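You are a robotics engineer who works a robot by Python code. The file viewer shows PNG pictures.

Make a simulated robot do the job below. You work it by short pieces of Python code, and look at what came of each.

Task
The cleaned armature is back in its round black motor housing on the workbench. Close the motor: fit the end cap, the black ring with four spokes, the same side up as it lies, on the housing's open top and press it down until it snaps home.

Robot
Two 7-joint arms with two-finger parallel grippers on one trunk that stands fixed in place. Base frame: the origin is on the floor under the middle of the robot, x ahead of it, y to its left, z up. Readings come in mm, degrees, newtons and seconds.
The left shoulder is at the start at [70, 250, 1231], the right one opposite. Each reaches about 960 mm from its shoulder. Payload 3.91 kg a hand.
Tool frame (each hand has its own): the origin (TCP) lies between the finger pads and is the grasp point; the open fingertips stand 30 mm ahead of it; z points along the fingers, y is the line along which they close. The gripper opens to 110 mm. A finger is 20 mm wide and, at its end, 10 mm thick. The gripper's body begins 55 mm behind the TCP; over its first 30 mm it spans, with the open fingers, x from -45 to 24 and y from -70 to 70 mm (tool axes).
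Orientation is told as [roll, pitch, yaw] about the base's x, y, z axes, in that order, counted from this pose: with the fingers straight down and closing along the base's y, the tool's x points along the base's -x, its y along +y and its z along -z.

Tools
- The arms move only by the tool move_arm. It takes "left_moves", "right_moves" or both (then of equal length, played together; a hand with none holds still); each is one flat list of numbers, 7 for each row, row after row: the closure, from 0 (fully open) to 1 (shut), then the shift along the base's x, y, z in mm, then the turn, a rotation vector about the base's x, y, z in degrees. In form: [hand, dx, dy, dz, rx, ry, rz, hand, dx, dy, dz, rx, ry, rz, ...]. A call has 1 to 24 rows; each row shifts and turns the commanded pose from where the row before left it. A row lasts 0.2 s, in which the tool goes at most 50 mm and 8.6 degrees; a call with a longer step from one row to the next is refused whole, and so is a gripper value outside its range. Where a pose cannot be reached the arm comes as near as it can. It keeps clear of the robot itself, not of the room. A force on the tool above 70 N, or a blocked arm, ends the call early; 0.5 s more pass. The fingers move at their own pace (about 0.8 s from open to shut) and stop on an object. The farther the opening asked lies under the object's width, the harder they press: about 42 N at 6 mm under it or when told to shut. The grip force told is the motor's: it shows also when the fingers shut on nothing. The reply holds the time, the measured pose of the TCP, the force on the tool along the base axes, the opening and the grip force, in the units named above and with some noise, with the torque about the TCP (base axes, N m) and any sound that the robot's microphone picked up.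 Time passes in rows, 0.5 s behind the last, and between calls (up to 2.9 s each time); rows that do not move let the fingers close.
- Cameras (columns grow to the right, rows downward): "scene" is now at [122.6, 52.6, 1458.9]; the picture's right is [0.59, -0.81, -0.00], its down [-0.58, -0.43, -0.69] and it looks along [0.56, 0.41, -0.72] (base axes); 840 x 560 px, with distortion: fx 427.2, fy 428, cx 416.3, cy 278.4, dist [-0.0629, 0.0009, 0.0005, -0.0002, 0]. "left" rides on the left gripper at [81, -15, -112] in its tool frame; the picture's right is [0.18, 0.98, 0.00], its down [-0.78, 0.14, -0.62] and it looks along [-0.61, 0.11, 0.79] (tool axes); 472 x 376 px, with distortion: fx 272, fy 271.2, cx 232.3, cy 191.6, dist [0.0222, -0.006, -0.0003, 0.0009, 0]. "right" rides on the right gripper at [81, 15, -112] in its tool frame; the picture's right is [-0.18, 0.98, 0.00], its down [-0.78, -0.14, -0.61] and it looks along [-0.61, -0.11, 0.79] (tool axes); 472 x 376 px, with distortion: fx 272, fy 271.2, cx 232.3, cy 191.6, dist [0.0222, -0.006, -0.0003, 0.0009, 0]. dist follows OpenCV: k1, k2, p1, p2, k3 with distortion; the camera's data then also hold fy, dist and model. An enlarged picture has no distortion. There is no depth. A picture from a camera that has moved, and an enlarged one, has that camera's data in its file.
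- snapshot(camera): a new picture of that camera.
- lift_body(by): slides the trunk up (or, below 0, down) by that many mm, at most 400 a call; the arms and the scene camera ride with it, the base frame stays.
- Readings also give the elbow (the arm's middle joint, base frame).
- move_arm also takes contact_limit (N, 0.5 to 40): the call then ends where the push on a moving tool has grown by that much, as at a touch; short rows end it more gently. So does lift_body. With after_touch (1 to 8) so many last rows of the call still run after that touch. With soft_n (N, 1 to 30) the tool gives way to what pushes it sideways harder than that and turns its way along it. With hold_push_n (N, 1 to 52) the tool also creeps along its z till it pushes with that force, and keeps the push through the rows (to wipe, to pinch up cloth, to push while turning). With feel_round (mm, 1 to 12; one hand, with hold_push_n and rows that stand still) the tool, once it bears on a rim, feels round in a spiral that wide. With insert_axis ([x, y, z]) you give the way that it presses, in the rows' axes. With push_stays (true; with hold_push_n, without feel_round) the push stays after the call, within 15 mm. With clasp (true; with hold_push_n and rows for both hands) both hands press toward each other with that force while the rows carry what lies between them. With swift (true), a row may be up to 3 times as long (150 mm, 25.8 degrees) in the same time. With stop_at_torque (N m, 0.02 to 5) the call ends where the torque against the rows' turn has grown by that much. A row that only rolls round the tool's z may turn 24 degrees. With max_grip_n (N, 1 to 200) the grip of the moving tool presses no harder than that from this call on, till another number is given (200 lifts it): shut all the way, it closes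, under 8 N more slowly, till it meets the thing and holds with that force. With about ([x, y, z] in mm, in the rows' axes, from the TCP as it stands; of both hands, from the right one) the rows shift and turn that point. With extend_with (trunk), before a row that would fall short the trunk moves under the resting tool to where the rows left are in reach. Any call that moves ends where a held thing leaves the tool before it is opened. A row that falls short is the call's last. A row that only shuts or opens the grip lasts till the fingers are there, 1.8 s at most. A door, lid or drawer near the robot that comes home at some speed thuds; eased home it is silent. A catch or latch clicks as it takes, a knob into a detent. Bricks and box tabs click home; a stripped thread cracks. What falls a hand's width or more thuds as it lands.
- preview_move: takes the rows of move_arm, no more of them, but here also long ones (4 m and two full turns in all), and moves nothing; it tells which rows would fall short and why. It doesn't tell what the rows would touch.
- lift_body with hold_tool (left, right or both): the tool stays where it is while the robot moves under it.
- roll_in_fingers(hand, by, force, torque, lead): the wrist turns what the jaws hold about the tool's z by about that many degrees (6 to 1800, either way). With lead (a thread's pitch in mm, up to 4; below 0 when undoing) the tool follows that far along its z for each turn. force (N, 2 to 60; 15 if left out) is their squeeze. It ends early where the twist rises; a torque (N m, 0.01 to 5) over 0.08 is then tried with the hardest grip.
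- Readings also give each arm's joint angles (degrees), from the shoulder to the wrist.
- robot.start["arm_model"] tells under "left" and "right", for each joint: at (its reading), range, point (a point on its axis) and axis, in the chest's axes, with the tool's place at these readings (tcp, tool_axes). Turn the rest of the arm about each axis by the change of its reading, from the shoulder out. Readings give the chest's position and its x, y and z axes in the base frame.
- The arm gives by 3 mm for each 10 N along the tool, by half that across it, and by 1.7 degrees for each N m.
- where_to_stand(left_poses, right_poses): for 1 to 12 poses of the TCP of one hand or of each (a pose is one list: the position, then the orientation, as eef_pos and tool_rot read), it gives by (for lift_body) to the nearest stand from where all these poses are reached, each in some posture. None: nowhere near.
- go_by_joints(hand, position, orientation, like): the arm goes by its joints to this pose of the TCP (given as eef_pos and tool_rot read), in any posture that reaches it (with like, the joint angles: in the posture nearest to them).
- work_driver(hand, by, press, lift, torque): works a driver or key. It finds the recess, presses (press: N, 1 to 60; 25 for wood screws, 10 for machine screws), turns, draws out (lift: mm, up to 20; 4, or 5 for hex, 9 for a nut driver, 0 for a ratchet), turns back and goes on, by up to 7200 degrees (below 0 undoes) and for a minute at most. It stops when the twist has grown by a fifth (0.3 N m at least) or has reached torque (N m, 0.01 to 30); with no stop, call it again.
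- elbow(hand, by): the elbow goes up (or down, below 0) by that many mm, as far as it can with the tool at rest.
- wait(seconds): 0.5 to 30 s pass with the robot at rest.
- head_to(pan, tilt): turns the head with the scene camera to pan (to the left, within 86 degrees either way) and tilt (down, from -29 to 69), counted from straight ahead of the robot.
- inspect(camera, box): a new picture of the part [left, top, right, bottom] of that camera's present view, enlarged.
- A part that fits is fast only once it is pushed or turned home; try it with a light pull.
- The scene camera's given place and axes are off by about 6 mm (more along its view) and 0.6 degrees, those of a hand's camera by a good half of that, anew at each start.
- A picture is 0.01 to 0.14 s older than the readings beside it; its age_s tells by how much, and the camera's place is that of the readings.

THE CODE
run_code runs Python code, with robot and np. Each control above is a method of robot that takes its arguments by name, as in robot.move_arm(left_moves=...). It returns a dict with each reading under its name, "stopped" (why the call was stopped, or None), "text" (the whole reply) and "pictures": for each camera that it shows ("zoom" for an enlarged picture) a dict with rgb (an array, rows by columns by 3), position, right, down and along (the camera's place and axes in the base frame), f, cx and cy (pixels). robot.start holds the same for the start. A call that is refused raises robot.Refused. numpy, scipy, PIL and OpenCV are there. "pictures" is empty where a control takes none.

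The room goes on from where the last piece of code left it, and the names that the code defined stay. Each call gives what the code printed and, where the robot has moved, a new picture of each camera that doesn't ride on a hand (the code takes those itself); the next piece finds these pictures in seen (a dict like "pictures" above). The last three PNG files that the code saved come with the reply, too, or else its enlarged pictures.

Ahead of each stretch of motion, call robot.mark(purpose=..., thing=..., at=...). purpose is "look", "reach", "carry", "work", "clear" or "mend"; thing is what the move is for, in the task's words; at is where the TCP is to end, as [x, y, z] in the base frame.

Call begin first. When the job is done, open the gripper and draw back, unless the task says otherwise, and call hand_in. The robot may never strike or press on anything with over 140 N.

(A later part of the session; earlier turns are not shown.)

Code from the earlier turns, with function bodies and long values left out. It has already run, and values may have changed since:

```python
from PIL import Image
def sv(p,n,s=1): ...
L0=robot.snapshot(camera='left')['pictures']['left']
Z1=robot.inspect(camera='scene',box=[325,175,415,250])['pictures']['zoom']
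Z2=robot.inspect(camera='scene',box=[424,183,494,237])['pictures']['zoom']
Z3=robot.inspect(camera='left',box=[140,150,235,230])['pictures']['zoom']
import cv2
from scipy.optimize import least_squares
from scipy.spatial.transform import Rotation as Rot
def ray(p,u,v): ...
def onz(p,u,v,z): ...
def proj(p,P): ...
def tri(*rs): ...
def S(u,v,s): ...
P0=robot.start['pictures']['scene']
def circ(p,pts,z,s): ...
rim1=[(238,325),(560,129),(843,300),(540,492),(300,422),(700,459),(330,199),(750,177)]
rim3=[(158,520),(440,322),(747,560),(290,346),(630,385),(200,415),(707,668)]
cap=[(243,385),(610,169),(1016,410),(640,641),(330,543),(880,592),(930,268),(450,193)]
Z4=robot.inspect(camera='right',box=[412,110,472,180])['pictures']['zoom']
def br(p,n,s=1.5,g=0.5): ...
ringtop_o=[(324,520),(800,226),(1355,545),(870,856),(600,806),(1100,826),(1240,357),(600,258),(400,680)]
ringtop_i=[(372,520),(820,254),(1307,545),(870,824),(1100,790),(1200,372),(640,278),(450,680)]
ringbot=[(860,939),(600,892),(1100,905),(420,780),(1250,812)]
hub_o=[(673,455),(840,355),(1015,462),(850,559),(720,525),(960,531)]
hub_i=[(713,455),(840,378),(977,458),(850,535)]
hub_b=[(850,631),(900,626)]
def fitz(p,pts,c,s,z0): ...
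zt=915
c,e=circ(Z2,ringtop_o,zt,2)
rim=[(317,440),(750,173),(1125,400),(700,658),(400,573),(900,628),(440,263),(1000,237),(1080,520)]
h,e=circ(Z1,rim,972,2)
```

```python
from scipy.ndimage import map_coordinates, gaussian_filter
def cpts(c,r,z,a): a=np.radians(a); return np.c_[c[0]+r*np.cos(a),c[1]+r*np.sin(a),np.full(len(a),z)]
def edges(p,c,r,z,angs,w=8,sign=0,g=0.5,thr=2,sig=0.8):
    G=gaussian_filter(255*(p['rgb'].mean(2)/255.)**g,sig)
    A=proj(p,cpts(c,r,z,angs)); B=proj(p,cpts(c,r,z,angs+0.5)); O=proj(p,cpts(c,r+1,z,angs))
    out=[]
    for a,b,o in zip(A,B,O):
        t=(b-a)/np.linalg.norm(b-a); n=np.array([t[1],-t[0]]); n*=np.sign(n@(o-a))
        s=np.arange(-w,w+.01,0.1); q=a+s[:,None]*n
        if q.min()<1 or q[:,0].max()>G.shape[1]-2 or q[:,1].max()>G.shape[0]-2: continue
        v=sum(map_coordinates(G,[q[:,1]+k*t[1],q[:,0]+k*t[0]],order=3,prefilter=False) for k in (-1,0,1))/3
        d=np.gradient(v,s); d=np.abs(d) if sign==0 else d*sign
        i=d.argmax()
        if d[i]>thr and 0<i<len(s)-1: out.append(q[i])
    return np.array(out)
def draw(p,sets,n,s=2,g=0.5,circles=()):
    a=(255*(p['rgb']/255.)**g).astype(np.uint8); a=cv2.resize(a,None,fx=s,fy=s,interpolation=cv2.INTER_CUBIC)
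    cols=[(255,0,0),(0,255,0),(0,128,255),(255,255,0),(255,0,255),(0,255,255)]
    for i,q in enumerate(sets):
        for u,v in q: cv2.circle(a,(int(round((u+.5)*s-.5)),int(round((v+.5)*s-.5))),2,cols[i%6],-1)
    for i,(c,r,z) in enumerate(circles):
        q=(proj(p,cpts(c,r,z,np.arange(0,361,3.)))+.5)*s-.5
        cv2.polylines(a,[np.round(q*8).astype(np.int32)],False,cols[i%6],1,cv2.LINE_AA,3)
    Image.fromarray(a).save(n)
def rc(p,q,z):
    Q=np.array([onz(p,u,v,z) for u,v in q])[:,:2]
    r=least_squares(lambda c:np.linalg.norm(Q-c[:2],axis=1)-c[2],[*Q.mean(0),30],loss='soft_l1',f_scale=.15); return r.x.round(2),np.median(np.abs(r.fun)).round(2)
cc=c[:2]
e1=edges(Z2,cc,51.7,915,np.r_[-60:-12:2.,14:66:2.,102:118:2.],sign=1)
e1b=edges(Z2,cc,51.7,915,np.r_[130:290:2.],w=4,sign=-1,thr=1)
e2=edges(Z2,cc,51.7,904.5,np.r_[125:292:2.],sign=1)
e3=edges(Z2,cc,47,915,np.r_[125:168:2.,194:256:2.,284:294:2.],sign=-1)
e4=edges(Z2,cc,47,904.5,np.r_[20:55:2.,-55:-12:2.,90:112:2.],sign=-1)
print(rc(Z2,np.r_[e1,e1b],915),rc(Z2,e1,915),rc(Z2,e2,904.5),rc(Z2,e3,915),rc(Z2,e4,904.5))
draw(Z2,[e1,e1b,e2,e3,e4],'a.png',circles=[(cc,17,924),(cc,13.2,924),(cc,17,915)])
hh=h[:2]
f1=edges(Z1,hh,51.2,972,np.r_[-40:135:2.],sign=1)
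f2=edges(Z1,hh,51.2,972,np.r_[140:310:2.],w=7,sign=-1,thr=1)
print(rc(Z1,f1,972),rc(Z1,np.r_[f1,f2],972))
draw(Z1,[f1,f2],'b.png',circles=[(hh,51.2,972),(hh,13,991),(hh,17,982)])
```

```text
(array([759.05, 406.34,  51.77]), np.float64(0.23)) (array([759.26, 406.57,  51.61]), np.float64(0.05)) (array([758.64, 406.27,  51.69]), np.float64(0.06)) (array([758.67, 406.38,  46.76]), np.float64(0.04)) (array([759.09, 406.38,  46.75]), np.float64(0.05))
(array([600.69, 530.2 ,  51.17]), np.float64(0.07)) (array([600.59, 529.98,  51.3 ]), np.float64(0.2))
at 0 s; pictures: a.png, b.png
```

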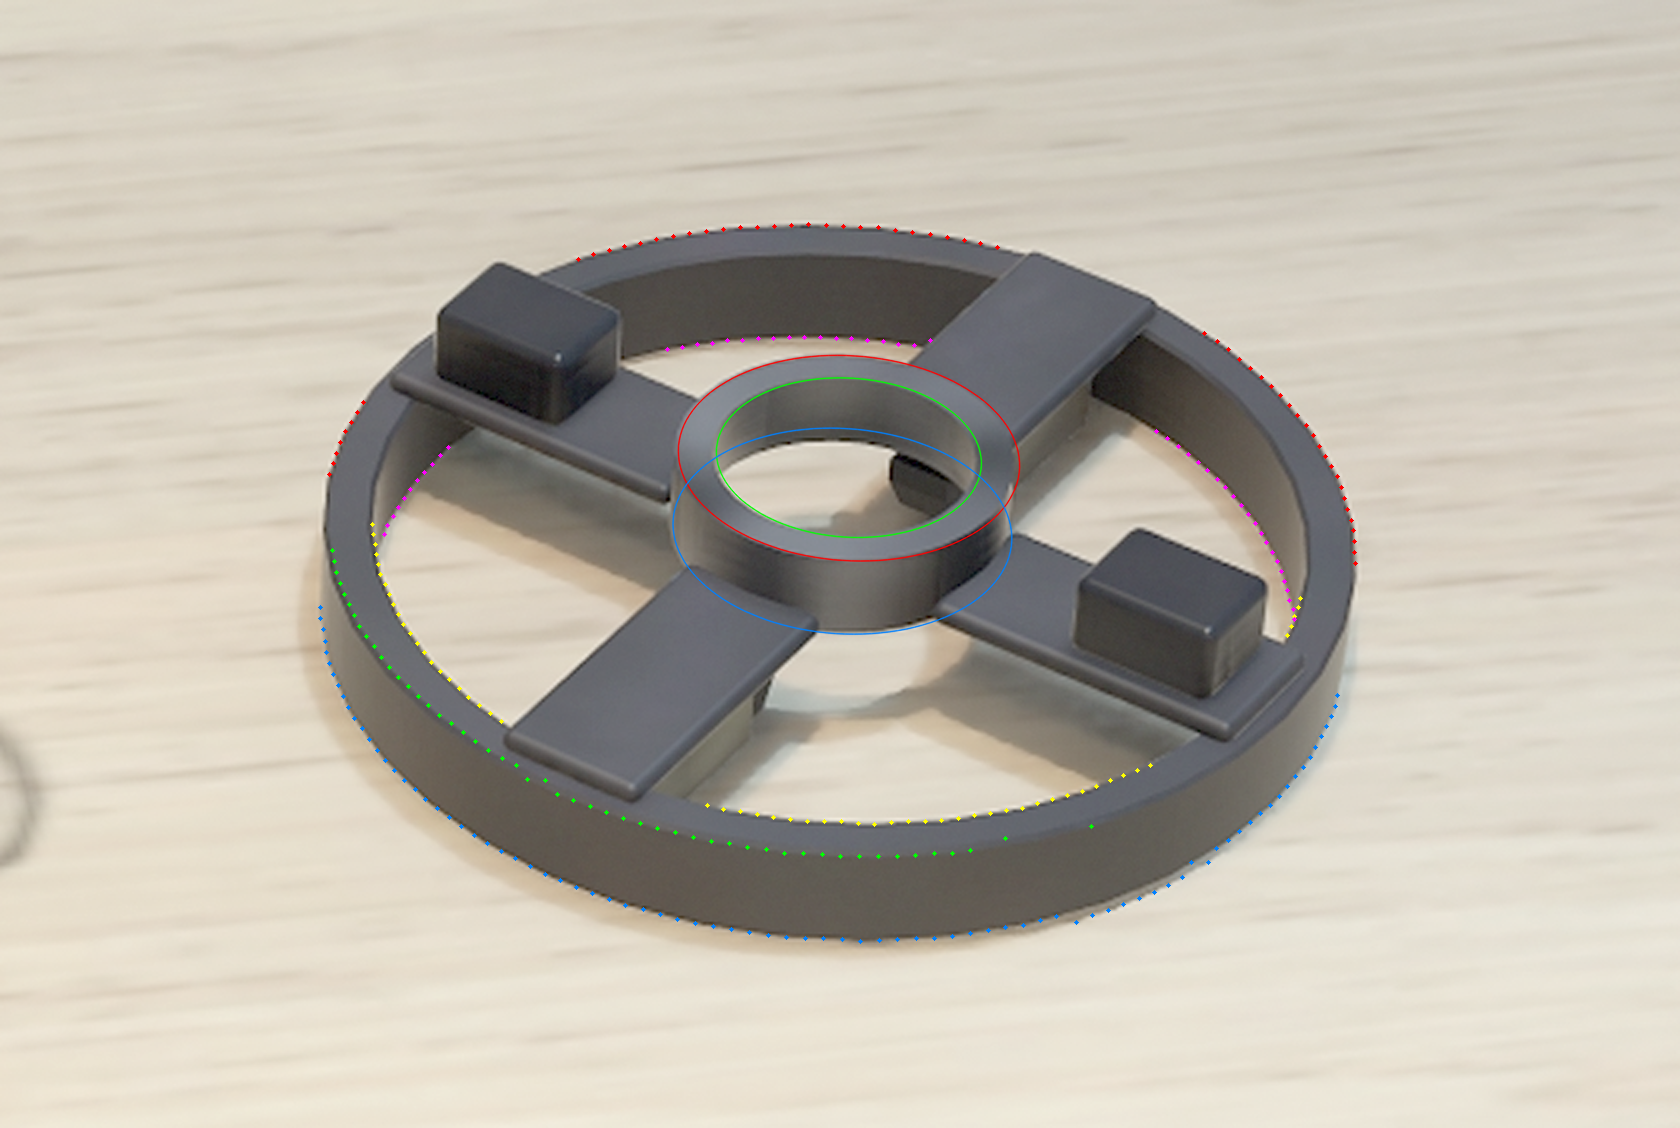

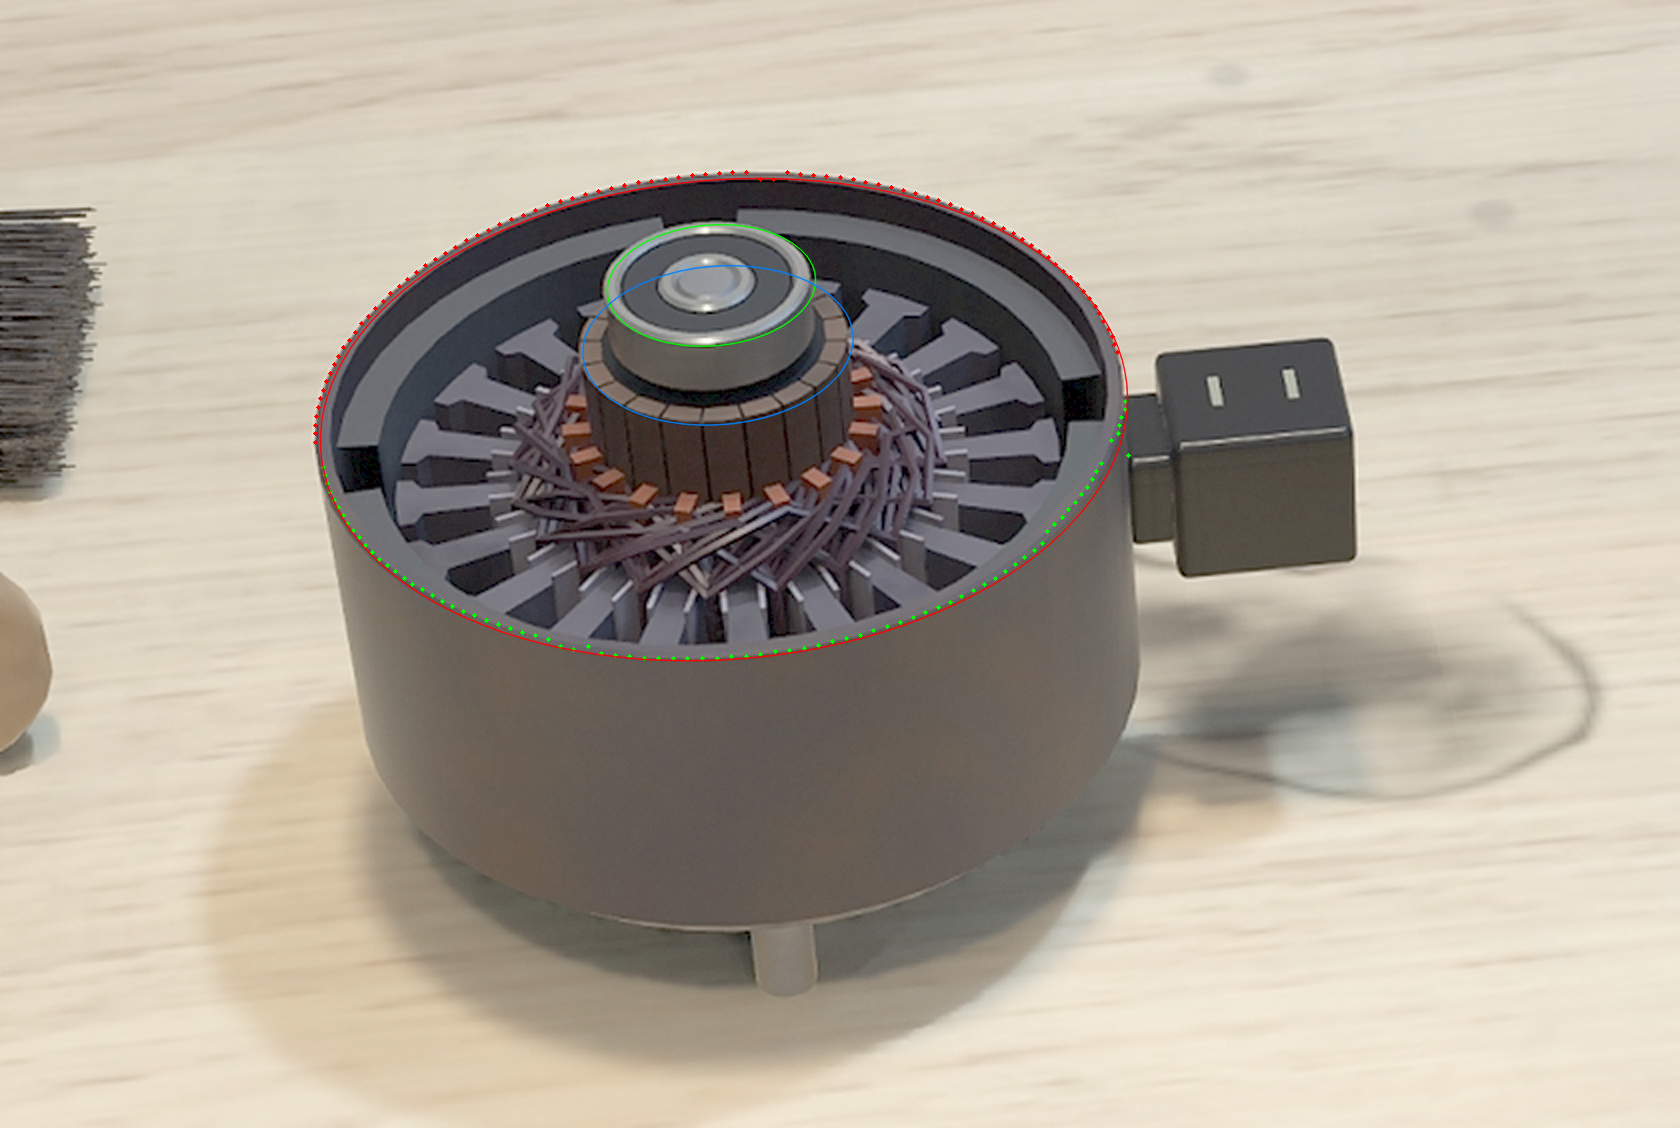

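```python
def rows(d,rv=(0,0,0),g0=0,g1=None,n=10):
    g1=g0 if g1 is None else g1
    t=np.linspace(0,1,n+1); v=np.minimum(1,np.minimum((t[:-1]+t[1:])/2,1-(t[:-1]+t[1:])/2)/0.22); v/=v.sum(); s=np.cumsum(v)
    out=[]
    for vi,si in zip(v,s): out+= [float(g0+(g1-g0)*min(1,si))]+list(map(float,np.array(d)*vi))+list(map(float,np.array(rv)*vi))
    return out
st=robot.start
tgt=np.array([757,405,1000.])
for yaw in (90,-90):
    r=rows(tgt-np.array(st['left_eef_pos']),(0,0,yaw),0,0.5,14)
    print(np.abs(np.array(r).reshape(-1,7)).max(0))
    print(robot.preview_move(left_moves=r)['text'])
for n,uv in dict(deg=(287,165),spirit=(487,146),oil=(532,142),glass=(603,152),bowl=(555,255)).items(): print(n,onz(P0,*uv,904).round())
```

```text
[ 0.5        35.84482759 14.92390012 17.86290131  0.          0.
  8.24019025]
left hand would fall short: row 12, 13, 14 (row 12: joint 1, 2 at its end (1 is at the shoulder); short by 7.0 mm and 1.0 degrees; another posture of the arm reaches the last pose; with extend_with the robot looks for a place from which the rows are in reach)
[ 0.5        35.84482759 14.92390012 17.86290131  0.          0.
  8.24019025]
left hand would fall short: row 12, 13, 14 (row 12: joint 1, 2 at its end (1 is at the shoulder); short by 7.0 mm and 1.0 degrees; another posture of the arm reaches the last pose; with extend_with the robot looks for a place from which the rows are in reach)
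deg [673. 845. 904.]
spirit [1039.  496.  904.]
oil [1129.  411.  904.]
glass [1195.  242.  904.]
bowl [757. 187. 904.]
at 0 s; pictures: scene
```

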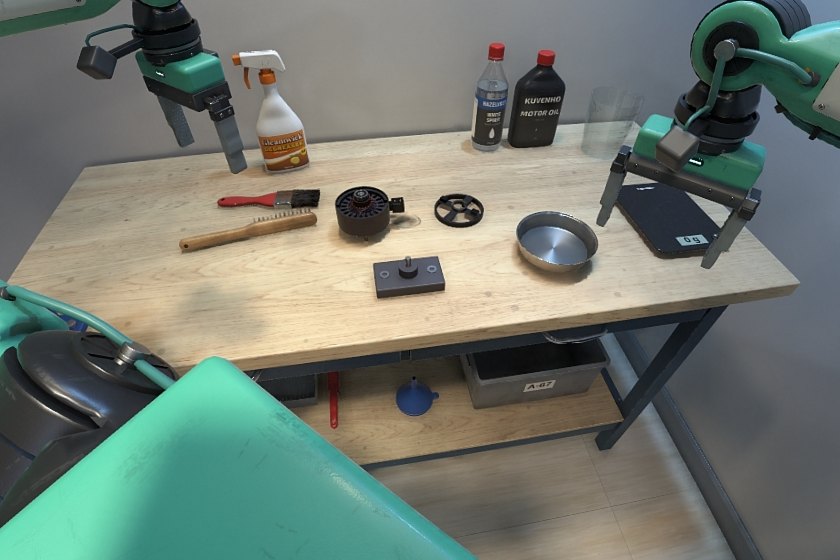

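```python
AM=st['arm_model']['left']; CP=np.array(st['chest position']); CA=np.array(st['chest axes'])
def toolR(rpy): return Rot.from_euler('xyz',rpy,degrees=True).as_matrix()@np.diag([-1.,1,-1])
def fk(q):
    R=np.eye(3);t=np.zeros(3);pts=[]
    for i in range(7):
        p=np.array(AM['point'][i]);a=np.array(AM['axis'][i]); pts.append(CP+CA.T@(R@p+t))
        Ri=Rot.from_rotvec(a/np.linalg.norm(a)*np.radians(q[i]-AM['at'][i])).as_matrix()
        t=R@(p-Ri@p)+t; R=R@Ri
    return CP+CA.T@(R@np.array(AM['tcp'])+t), CA.T@R@np.array(AM['tool_axes']).T, np.array(pts)
q0=np.array(AM['at']); rg=np.array(AM['range'])
print(fk(q0)[0])
def ik(P,rpy,qr,w=0.02):
    Rt=toolR(rpy)
    def f(q):
        p,R,_=fk(q); return np.r_[p-P,300*Rot.from_matrix(R@Rt.T).as_rotvec(),w*(q-qr)]
    r=least_squares(f,np.clip(qr,rg[:,0]+1,rg[:,1]-1),bounds=(rg[:,0],rg[:,1])); return r.x,np.linalg.norm(r.fun[:6])
for yaw in (90,-90):
  for qr in (q0,[60,60,-60,60,100,-80,0],[80,40,-80,60,100,-80,0],[60,30,-40,60,60,-80,0]):
    q,e=ik(tgt,[0,0,yaw],np.array(qr,float)); print(yaw,q.round(),round(e,2),fk(q)[2][3].round())
    q2,e=ik(np.array([757,405,947]),[0,0,yaw],q); q3,e3=ik(np.array([600,530,1015]),[0,0,yaw],q2); print('    ',q2.round(),q3.round(),round(e,2),round(e3,2))
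    print('    ',[fk(q0+(q-q0)*s)[0].round().tolist() for s in (.25,.5,.75)])
print(robot.where_to_stand(left_poses=[[757,405,947,0,0,90],[600,530,1015,0,0,90]])['text'])
```

```text
[ 363.58062  566.68437 1197.45017]
90 [-66. 147.  32.  65. 131. -61. 101.] 31.46 [ 389.  460. 1355.]
     [-66. 147.  27.  70. 133. -52. 101.] [-48. 131.  15.  84. 127. -57.  96.] 53.31 0.0
     [[436.0, 595.0, 1222.0], [542.0, 577.0, 1213.0], [655.0, 512.0, 1144.0]]
90 [ 77.  37. -69.  54.  74. -95. 104.] 0.01 [ 394.  477. 1166.]
     [ 74.  36. -70.  52.  73. -90. 103.] [ 70.  67. -67.  84.  82. -94. 106.] 0.0 0.01
     [[438.0, 619.0, 1120.0], [541.0, 601.0, 1034.0], [656.0, 520.0, 985.0]]
90 [ 85.  38. -88.  54.  87. -88. 105.] 0.01 [ 395.  484. 1206.]
     [ 81.  37. -88.  52.  87. -83. 105.] [ 85.  68. -86.  84.  88. -88. 106.] 0.0 0.01
     [[434.0, 612.0, 1104.0], [536.0, 582.0, 1011.0], [651.0, 499.0, 967.0]]
90 [  64.   28.  -31.   54.   42. -108.   96.] 0.01 [ 401.  428. 1090.]
     [  61.   27.  -32.   52.   42. -103.   95.] [  44.   51.  -19.   84.   56. -115.   98.] 0.0 0.01
     [[456.0, 628.0, 1149.0], [562.0, 629.0, 1080.0], [671.0, 552.0, 1021.0]]
-90 [-66. 147.  32.  65. 131. -61. -79.] 31.5 [ 389.  460. 1355.]
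     [-66. 147.  27.  70. 133. -52. -79.] [-48. 131.  15.  84. 127. -57. -84.] 53.35 0.0
     [[436.0, 595.0, 1222.0], [542.0, 577.0, 1213.0], [655.0, 511.0, 1144.0]]
-90 [ 81.  38. -77.  54.  80. -92. -75.] 0.01 [ 394.  481. 1183.]
     [ 77.  37. -77.  52.  79. -87. -76.] [ 76.  67. -75.  84.  85. -92. -74.] 0.0 0.01
     [[436.0, 616.0, 1113.0], [539.0, 594.0, 1024.0], [653.0, 512.0, 978.0]]
-90 [ 86.  38. -89.  54.  88. -87. -75.] 0.01 [ 395.  484. 1209.]
     [ 82.  37. -90.  52.  88. -83. -75.] [ 86.  68. -88.  84.  89. -88. -74.] 0.0 0.01
     [[433.0, 611.0, 1103.0], [536.0, 580.0, 1009.0], [651.0, 497.0, 966.0]]
-90 [  72.   35.  -54.   54.   63. -100.  -78.] 0.01 [ 395.  464. 1135.]
     [ 68.  34. -55.  52.  62. -95. -79.] [  59.   63.  -50.   84.   75. -100.  -76.] 0.0 0.01
     [[444.0, 623.0, 1131.0], [547.0, 613.0, 1051.0], [661.0, 533.0, 999.0]]
by: 0.0
at 0 s; pictures: scene
```

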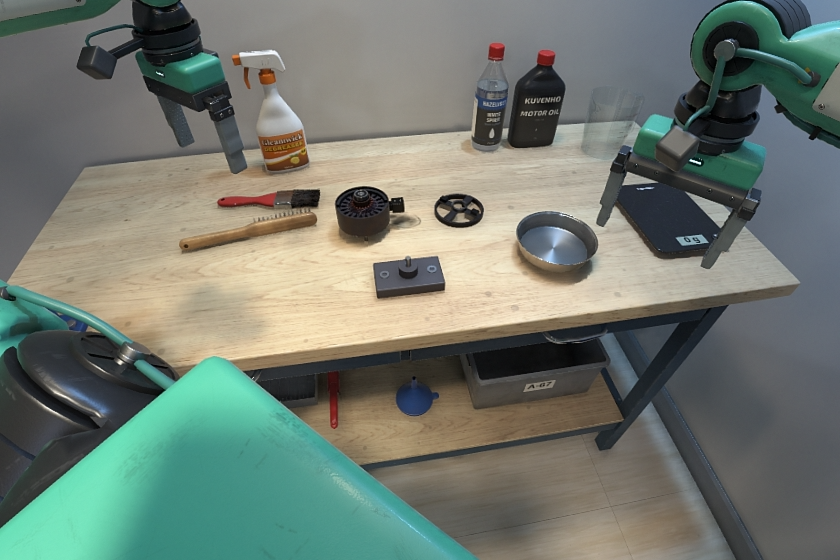

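```python
W=np.array([650,452,1110.])
qW,e=ik(W,[0,0,90],np.array([75,60,-72,80,85,-95,105.]));print(qW.round(),e,fk(qW)[2][3].round())
for s in np.linspace(0,1,11):
    p,R,pts=fk(q0+(qW-q0)*s); tips=[p+R@np.array([0,y,30]) for y in (-65,65)]
    print(p.round(),[round(t[2]) for t in tips],pts[3].round())
```

```text
[  84.   56.  -70.   80.   84. -104.  112.] 0.0013401353898093522 [ 310.  571. 1214.]
[ 364.  567. 1197.] [1167, 1168] [  -5.  605. 1401.]
[ 377.  584. 1177.] [1151, 1143] [   2.  624. 1359.]
[ 395.  594. 1154.] [1132, 1117] [  18.  638. 1319.]
[ 418.  597. 1132.] [1111, 1093] [  41.  647. 1282.]
[ 446.  592. 1111.] [1092, 1072] [  70.  651. 1250.]
[ 477.  580. 1095.] [1075, 1056] [ 106.  649. 1224.]
[ 512.  563. 1084.] [1061, 1047] [ 145.  643. 1206.]
[ 547.  540. 1079.] [1054, 1045] [ 187.  632. 1195.]
[ 583.  513. 1082.] [1054, 1050] [ 230.  616. 1193.]
[ 618.  484. 1092.] [1062, 1062] [ 271.  596. 1199.]
[ 650.  452. 1110.] [1080, 1080] [ 310.  571. 1214.]
at 0 s; pictures: none, as the robot has not moved
```

```python
robot.mark(purpose='reach',thing='end cap',at=[757,405,947])
r=robot.go_by_joints(hand='left',position=W.tolist(),orientation=[0,0,90],like=qW.round(1).tolist()); print(r['text']); r1=r
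s=robot.snapshot(camera='left'); L1=s['pictures']['left']; sv(L1,'l1.png',2); print(s['text'])
```

```text
clock: 3.8
left_eef_pos: [649.1, 451.8, 1110.4]
left_tool_rot: [0.0, 0.1, 90.1]
left_wrist_force: [-0.4, -0.1, 0.1]
left_wrist_torque: [0.01, -0.01, 0.01]
left_opening: 110.0
left_finger_force: 0.0
left_joint angles: [85.0, 56.6, -71.2, 81.0, 84.8, -103.7, 113.2]
left_elbow: [303.0, 577.3, 1217.9]
right_eef_pos: [575.5, 42.1, 1166.6]
right_tool_rot: [-0.1, 0.2, 0.0]
right_wrist_force: [-0.2, -0.5, 0.3]
right_wrist_torque: [0.02, -0.02, -0.03]
right_opening: 110.2
right_finger_force: 0.0
right_joint angles: [106.0, 11.4, -92.3, 85.5, -74.6, 92.1, -105.9]
right_elbow: [451.4, -311.9, 1339.6]
trunk travel left (down, up): [-666.0, 274.0]
chest position: [5.4, 1.5, 1230.5]
chest axes: [[1.0, 0.0, -0.0042], [0.0, 1.0, -0.0016], [0.0042, 0.0016, 1.0]]
head pan, tilt: [36.1, 46.1]
taken
at 4 s; pictures: scene, l1.png
```

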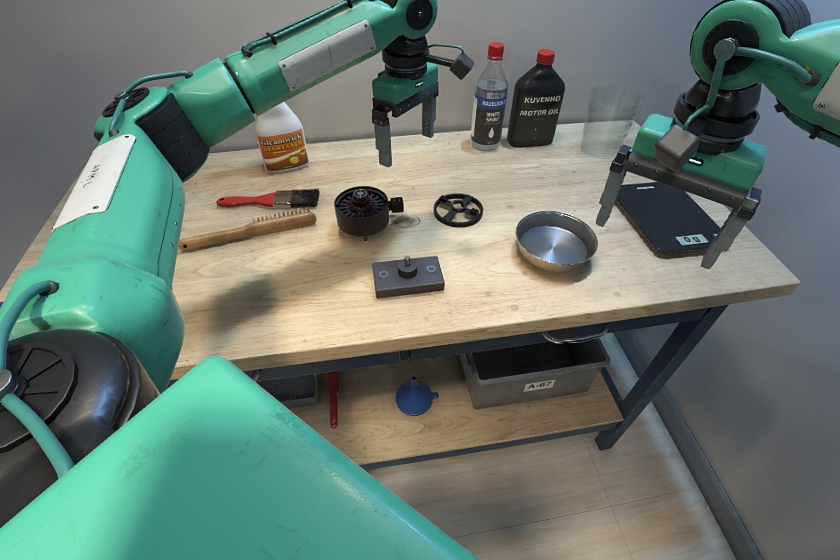

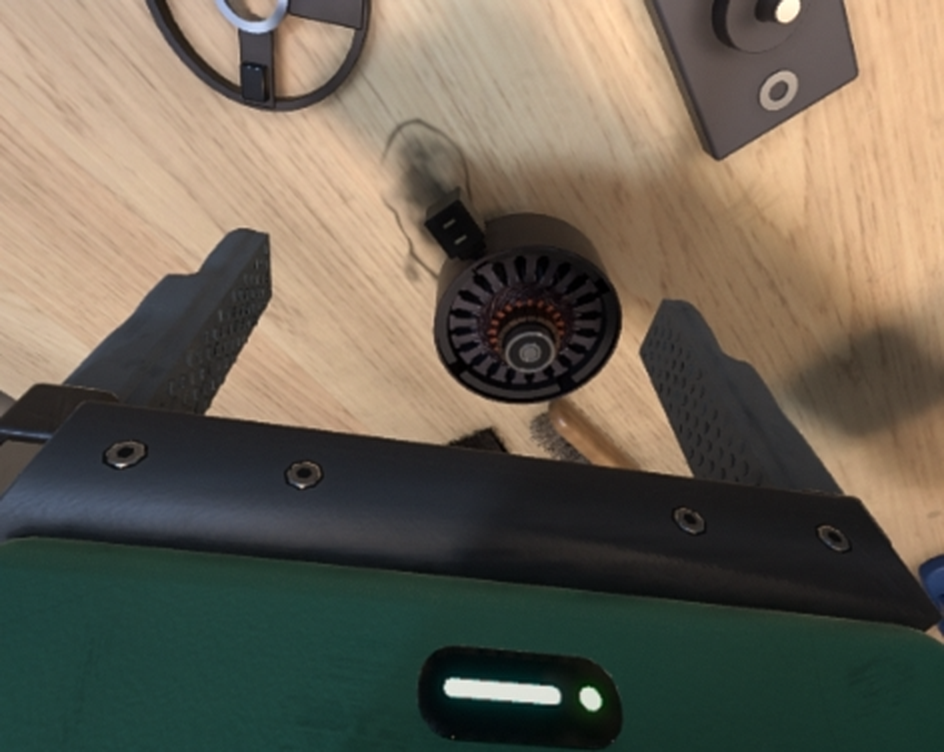

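```python
def zoom(cam,box):
    return robot.inspect(camera=cam,box=[int(b) for b in box])['pictures']['zoom']
Z5=zoom('left',[200,102,328,208]); Z6=zoom('left',[70,0,195,70])
draw(Z5,[],'a.png',circles=[((598,530),51.2,972),((598,530),13,990.5)])
draw(Z6,[],'b.png',circles=[((757,405),51.5,915),((757,405),17,924)])
ZF=zoom('left',[90,90,380,230])
def tool2base(r,P,h='left'): return np.array(r[h+'_eef_pos'])+np.atleast_2d(P)@toolR(r[h+'_tool_rot']).T
tips=np.array([[x,y,30] for x in (-10,10) for y in (-65,-55,55,65)])
draw(ZF,[proj(ZF,tool2base(r1,tips))],'c.png',s=3)
print(s.keys())
```

```text
dict_keys(['stopped', 'text', 'taken', 'pictures'])
at 4 s; pictures: a.png, b.png, c.png
```

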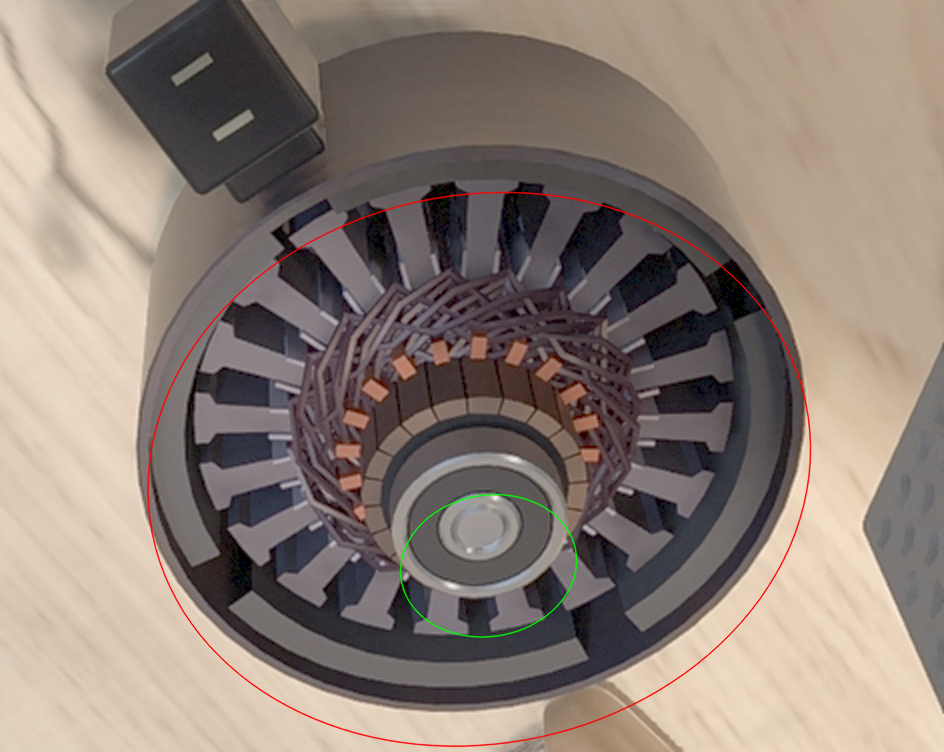

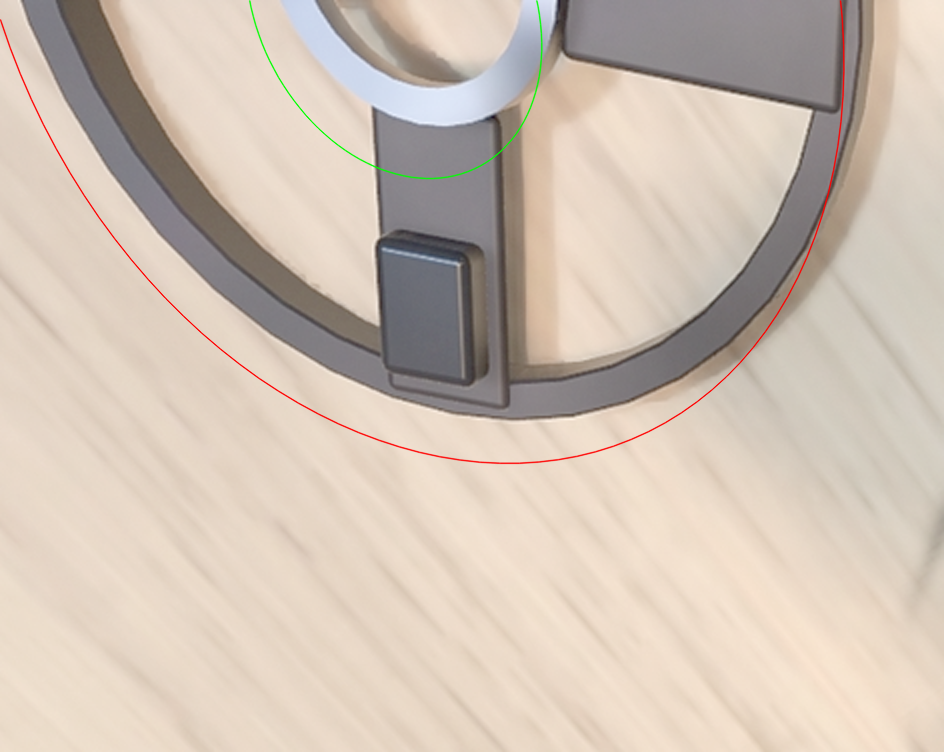

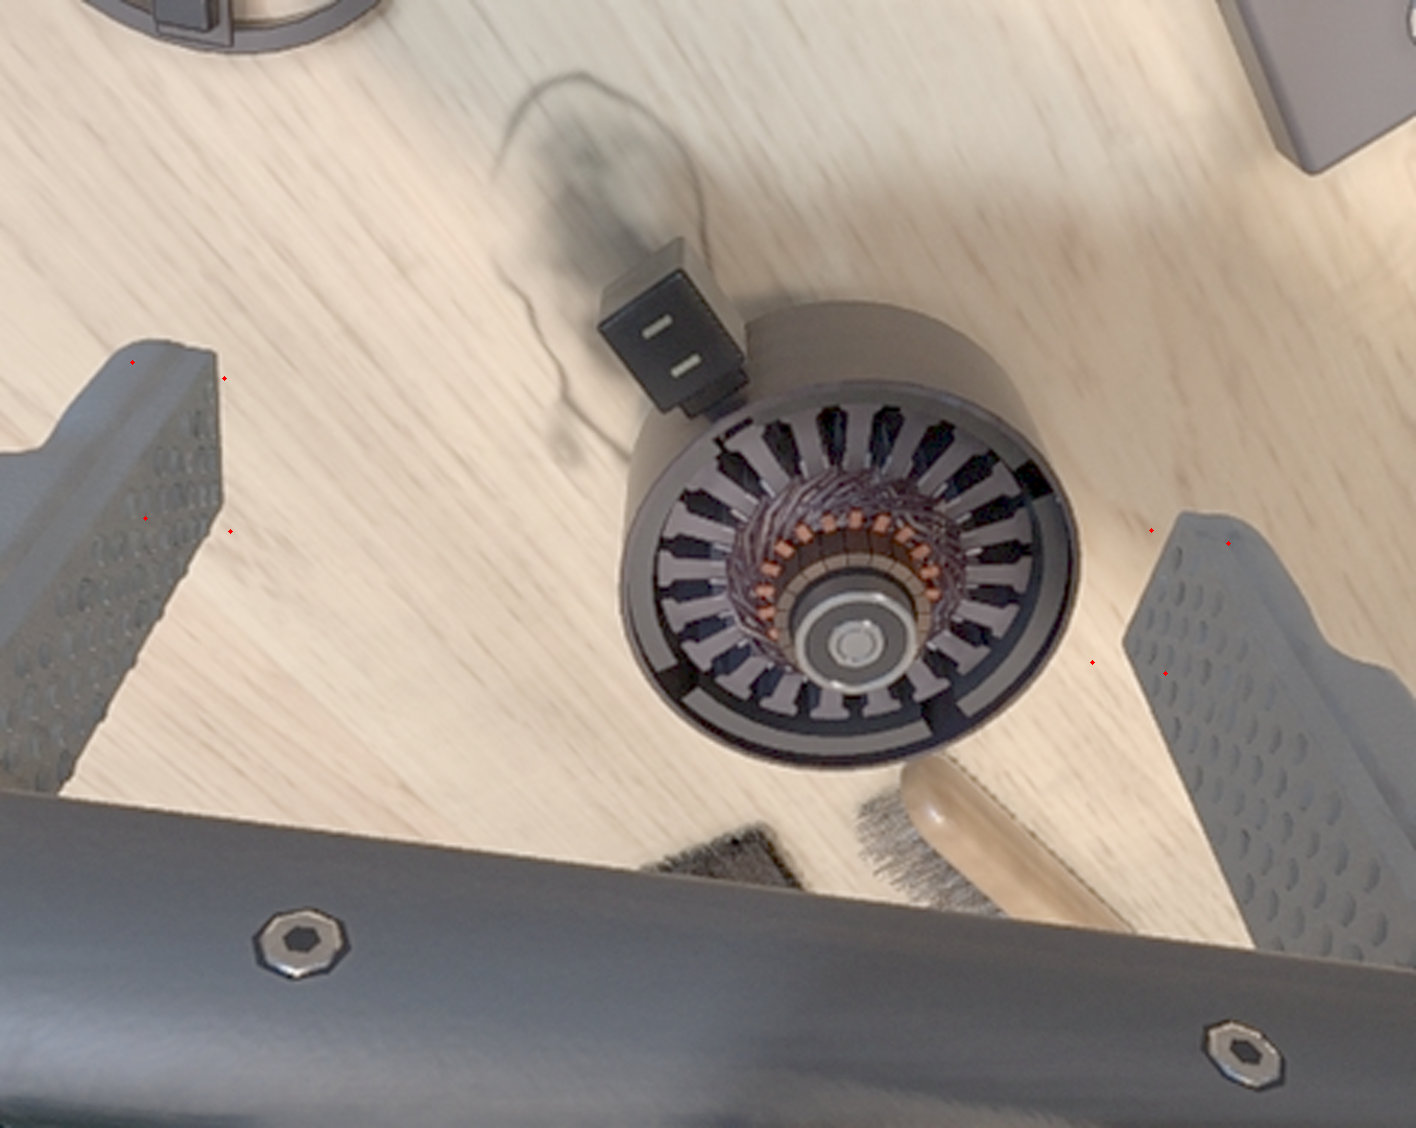

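```python
OBS=[]  # (pic, cam, circle name, pts)
def grab(p,init,z,angs,s=2,sign=1,w=4,thr=2):
    c,_=circ(p,init,z,s); q=edges(p,c[:2],c[2],z,angs,w=w,sign=sign,thr=thr); c,e=rc(p,q,z)
    q=edges(p,c[:2],c[2],z,angs,w=2,sign=sign,thr=thr); print(rc(p,q,z),len(q)); return q
g1=grab(Z5,[(138,450),(480,145),(805,420),(450,709),(250,640),(700,617)],972,np.r_[0:170:3.])
g1b=grab(Z5,[(138,450),(480,145),(805,420),(450,709),(250,640),(700,617)],972,np.r_[200:285:3.],sign=0,thr=1)
g2=grab(Z5,[(392,530),(480,452),(567,520),(478,598)],990.5,np.r_[0:360:8.],sign=-1)
g3=grab(Z6,[(22,5),(130,190),(300,338),(520,419),(700,360),(800,235)],915,np.r_[15:75:2.,104:150:2.])
g4=grab(Z6,[(282,5),(350,90),(450,126),(520,90),(555,15)],924,np.r_[20:170:5.],sign=0,thr=1)
g5=grab(Z3,rim3,972,np.r_[60:100:3.,250:280:3.],sign=1)
draw(Z5,[g1,g1b,g2],'a.png');draw(Z6,[g3,g4],'b.png');draw(Z3,[g5],'c.png')
OBS=[(Z2,'s','co',e1),(Z2,'s','cb',e2),(Z2,'s','ci',e3),(Z2,'s','cib',e4),(Z1,'s','rim',f1),(Z1,'s','rim',f2[:30]),
     (Z5,'l','rim',g1),(Z5,'l','rim',g1b),(Z5,'l','brg',g2),(Z6,'l','co',g3),(Z6,'l','ho',g4),(Z3,'l','rim',np.array([S(u,v,2) for u,v in rim3])),
     (Z2,'s','ho',np.array([S(u,v,2) for u,v in hub_o]))]
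PTS=[(Z1,'s','brgc',S(707,283,2)),(Z3,'l','brgc',S(438,625,2)),(Z5,'l','brgc',S(480,527,2))]
TIPS=[(ZF,r1,110.,[(10,-1,S(215,352,3)),(-10,-1,S(224,503,3)),(10,1,S(1181,512,3)),(-10,1,S(1122,643,3))])]
def corr(p,x):
    B=np.c_[p['right'],p['down'],p['along']]; q=dict(p); B2=B@Rot.from_rotvec(np.radians(x[3:6])).as_matrix()
    q['position']=p['position']+B@x[:3]; q['right'],q['down'],q['along']=B2.T; return q
names=['cx','cy','cz','hx','hy','hz','R','Ri','H','hubz','hubr','bz','br','Rh','tipy','tipz']
v0=np.array([755,401,915,598,525,972,51.5,46.7,10.5,9,17,18.5,13,51.3,0,30.])
sg=np.array([50,50,50,50,50,50,2,2,2,2,1,2,1,2,0.7,0.5])
def model(v,n):
    V=dict(zip(names,v)); c=(V['cx'],V['cy']); h=(V['hx'],V['hy'])
    return dict(co=(c,V['R'],V['cz']),cb=(c,V['R'],V['cz']-V['H']),ci=(c,V['Ri'],V['cz']),cib=(c,V['Ri'],V['cz']-V['H']),ho=(c,V['hubr'],V['cz']+V['hubz']),rim=(h,V['Rh'],V['hz']),brg=(h,V['br'],V['hz']+V['bz']))[n]
def onzs(p,q,z):
    d=p['along']+((q[:,0]-p['cx'])/p['f'])[:,None]*p['right']+((q[:,1]-p['cy'])/p['f'])[:,None]*p['down']
    return p['position']+d*((z-p['position'][2])/d[:,2])[:,None]
def solve():
    keys=sorted({tuple(np.round(o[0]['position']/8)) for o in OBS+PTS if o[1]=='l'})
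    def f(x):
        v=x[12:12+len(v0)]; X=dict(l=x[:6],s=x[6:12]); J=x[12+len(v0):].reshape(-1,6)
        def cam(p,c):
            e=X[c]+(J[keys.index(tuple(np.round(p['position']/8)))] if c=='l' else 0); return corr(p,e)
        out=[x[:6]/[2.5,2.5,3.5,.35,.35,.35],x[6:12]/[4,4,7,.6,.6,.6],(v-v0)/sg,(J/[.3,.3,.3,.05,.05,.05]).ravel()]
        for p,c,n,q in OBS:
            cc,rr,z=model(v,n); Q=onzs(cam(p,c),q,z); d=(np.linalg.norm(Q[:,:2]-cc,axis=1)-rr)
            out.append(np.tanh(d/.6)*.6/0.12*np.sqrt(min(1,6/len(q))) if robust else d/0.12*np.sqrt(min(1,6/len(q))))
        for p,c,n,q in PTS:
            cc,rr,z=model(v,'brg'); out.append((onzs(cam(p,c),np.array([q]),z+.3)[0,:2]-cc)/0.3)
        for p,r,op,l in TIPS:
            for xx,sy,q in l:
                P=tool2base(r,[xx,sy*(op/2+v[-2]),v[-1]]); out.append((proj(corr(p,X['l']),P)[0]-q)*170/p['f']/0.4)
        return np.concatenate(out)
    robust=False; r=least_squares(f,np.r_[np.zeros(12),v0,np.zeros(6*len(keys))])
    robust=True; r=least_squares(f,r.x)
    sd=np.sqrt(np.diag(np.linalg.inv(r.jac.T@r.jac)))
    print('cost',r.cost.round(1),'L',r.x[:6].round(2),'S',r.x[6:12].round(2))
    print({n:(round(float(a),2),round(float(b),2)) for n,a,b in zip(names,r.x[12:],sd[12:])}); return r.x
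X=solve()
```

```text
(array([601.1 , 523.02,  50.89]), np.float64(0.03)) 56
(array([601.  , 522.93,  50.74]), np.float64(0.03)) 29
(array([601.04, 523.15,  12.81]), np.float64(0.04)) 44
(array([755.07, 399.08,  51.55]), np.float64(0.04)) 52
(array([755.12, 399.15,  16.92]), np.float64(0.04)) 26
(array([591.32, 529.85,  51.23]), np.float64(0.04)) 21
Traceback (most recent call last):
  File "code12", line 50, in <module>
    X=solve()
  File "code12", line 45, in solve
    robust=False; r=least_squares(f,np.r_[np.zeros(12),v0,np.zeros(6*len(keys))])
                    ~~~~~~~~~~~~~^^^^^^^^^^^^^^^^^^^^^^^^^^^^^^^^^^^^^^^^^^^^^^^^
  File "code12", line 37, in f
    cc,rr,z=model(v,n); Q=onzs(cam(p,c),q,z); d=(np.linalg.norm(Q[:,:2]-cc,axis=1)-rr)
                          ~~~~^^^^^^^^^^^^^^
  File "code12", line 27, in onzs
    d=p['along']+((q[:,0]-p['cx'])/p['f'])[:,None]*p['right']+((q[:,1]-p['cy'])/p['f'])[:,None]*p['down']
                   ~^^^^^
IndexError: invalid index to scalar variable.
at 4 s; pictures: a.png, b.png, c.png
```

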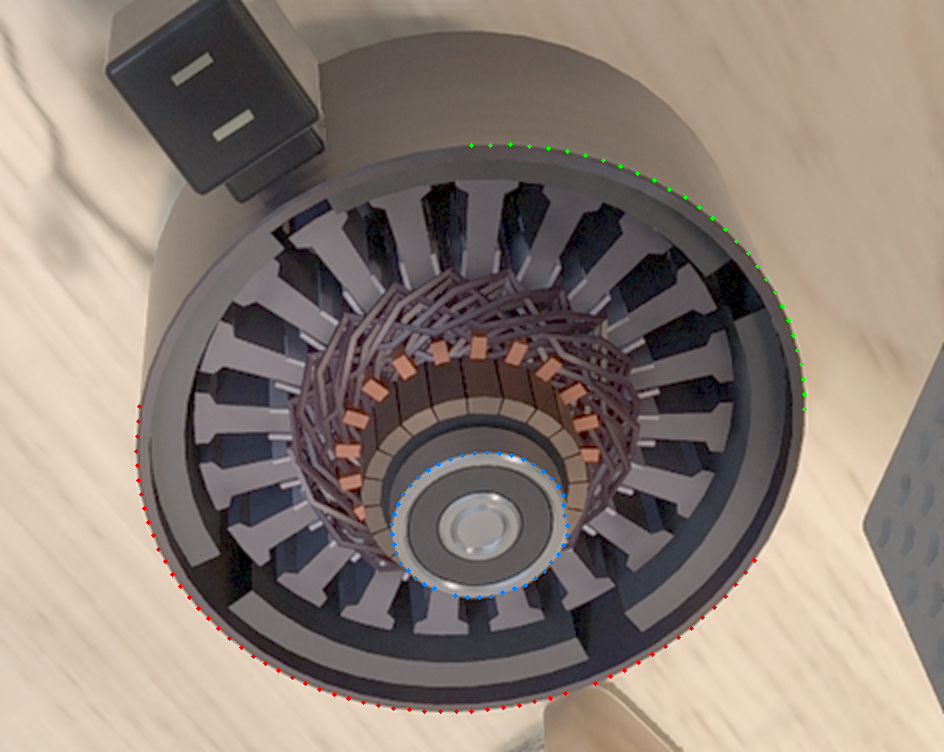

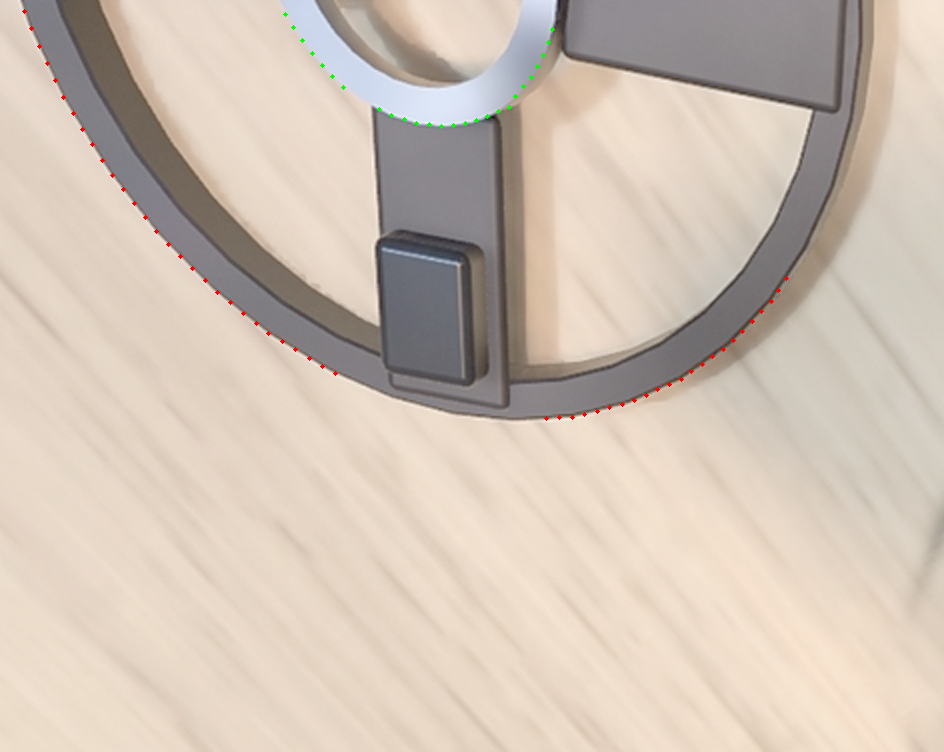

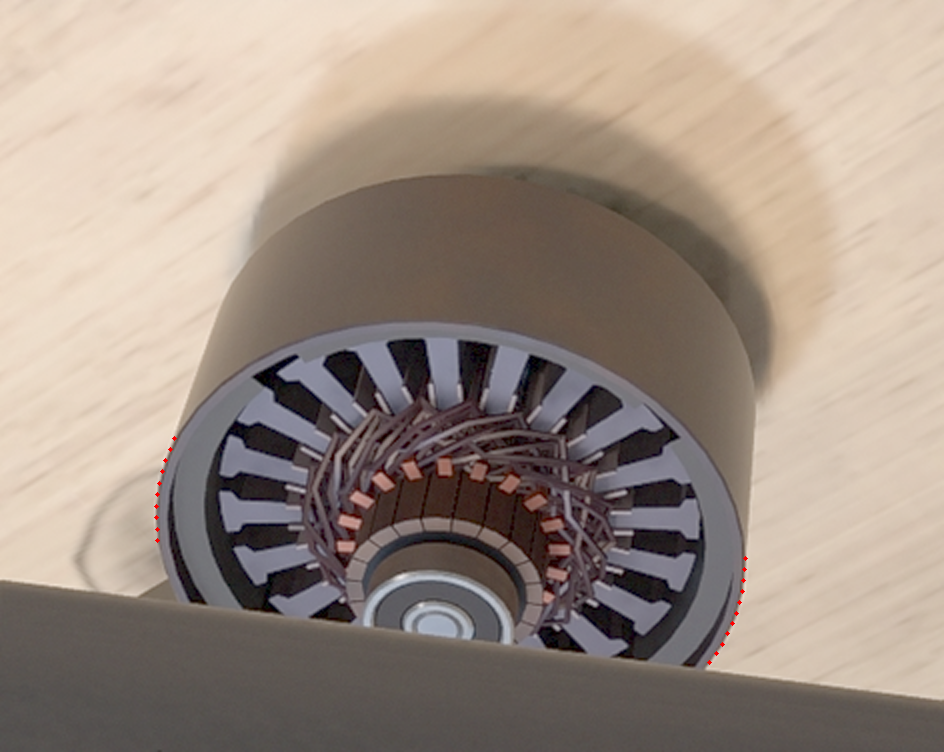

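```python
OBS[2]=(Z2,'s','ci',edges(Z2,(759,406),47,915,np.r_[125:168:2.,194:256:2.,284:294:2.],sign=-1))
OBS.append((Z3,'l','rim',g5))
X=solve()
```

```text
cost 97.8 L [-1.5   2.01  3.31 -0.05  0.05 -0.07] S [ 9.05  4.03 -5.55 -0.1  -0.48 -0.31]
{'cx': (756.14, 0.72), 'cy': (403.14, 0.78), 'cz': (912.78, 1.31), 'hx': (600.38, 0.36), 'hy': (529.75, 0.46), 'hz': (966.36, 1.07), 'R': (51.88, 0.17), 'Ri': (47.07, 0.14), 'H': (10.74, 0.12), 'hubz': (8.87, 0.09), 'hubr': (17.1, 0.07), 'bz': (18.59, 0.13), 'br': (13.05, 0.06), 'Rh': (51.78, 0.13), 'tipy': (1.09, 0.49), 'tipz': (29.97, 0.49)}
at 4 s; pictures: none, as the robot has not moved
```

```python
def show(r):
    print('stopped',r['stopped']); print({k:r[k] for k in r if k.startswith('left') or k in('clock',)})
    print([l for l in r['text'].split('\n') if not l.startswith(('left_','right_','chest','trunk','head','clock'))])
cmd=W.copy()
T=np.array([756,402.5,980.])
mv=rows(T-cmd,g0=0,g1=0.5,n=7); print(robot.preview_move(left_moves=mv)['text'])
r=robot.move_arm(left_moves=mv); cmd=T; show(r); r2=r
L2=robot.snapshot(camera='left')['pictures']['left']; sv(L2,'l2.png',2)
Z7=zoom('left',[150,45,325,190]); draw(corr(Z7,X[:6]),[],'a.png',s=3,circles=[model(X[12:],'co'),model(X[12:],'ho')])
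Z8=zoom('scene',[415,160,505,235]); br(Z8,'b.png',1.5)
```

```text
every row is in reach
stopped None
{'clock': 5.7, 'left_eef_pos': [755.5, 402.8, 979.7], 'left_tool_rot': [0.1, 0.0, 90.2], 'left_wrist_force': [-0.5, -0.3, 0.0], 'left_wrist_torque': [-0.02, 0.02, -0.01], 'left_opening': 55.0, 'left_finger_force': 0.1, 'left_joint angles': [78.5, 38.6, -75.3, 56.0, 78.3, -90.9, 106.2], 'left_elbow': [389.3, 485.2, 1172.2], "left joints allow a turn about the tool's z of": [270.0, -70.0]}
["left joints allow a turn about the tool's z of: [270.0, -70.0]"]
at 6 s; pictures: scene, l2.png, a.png, b.png
```

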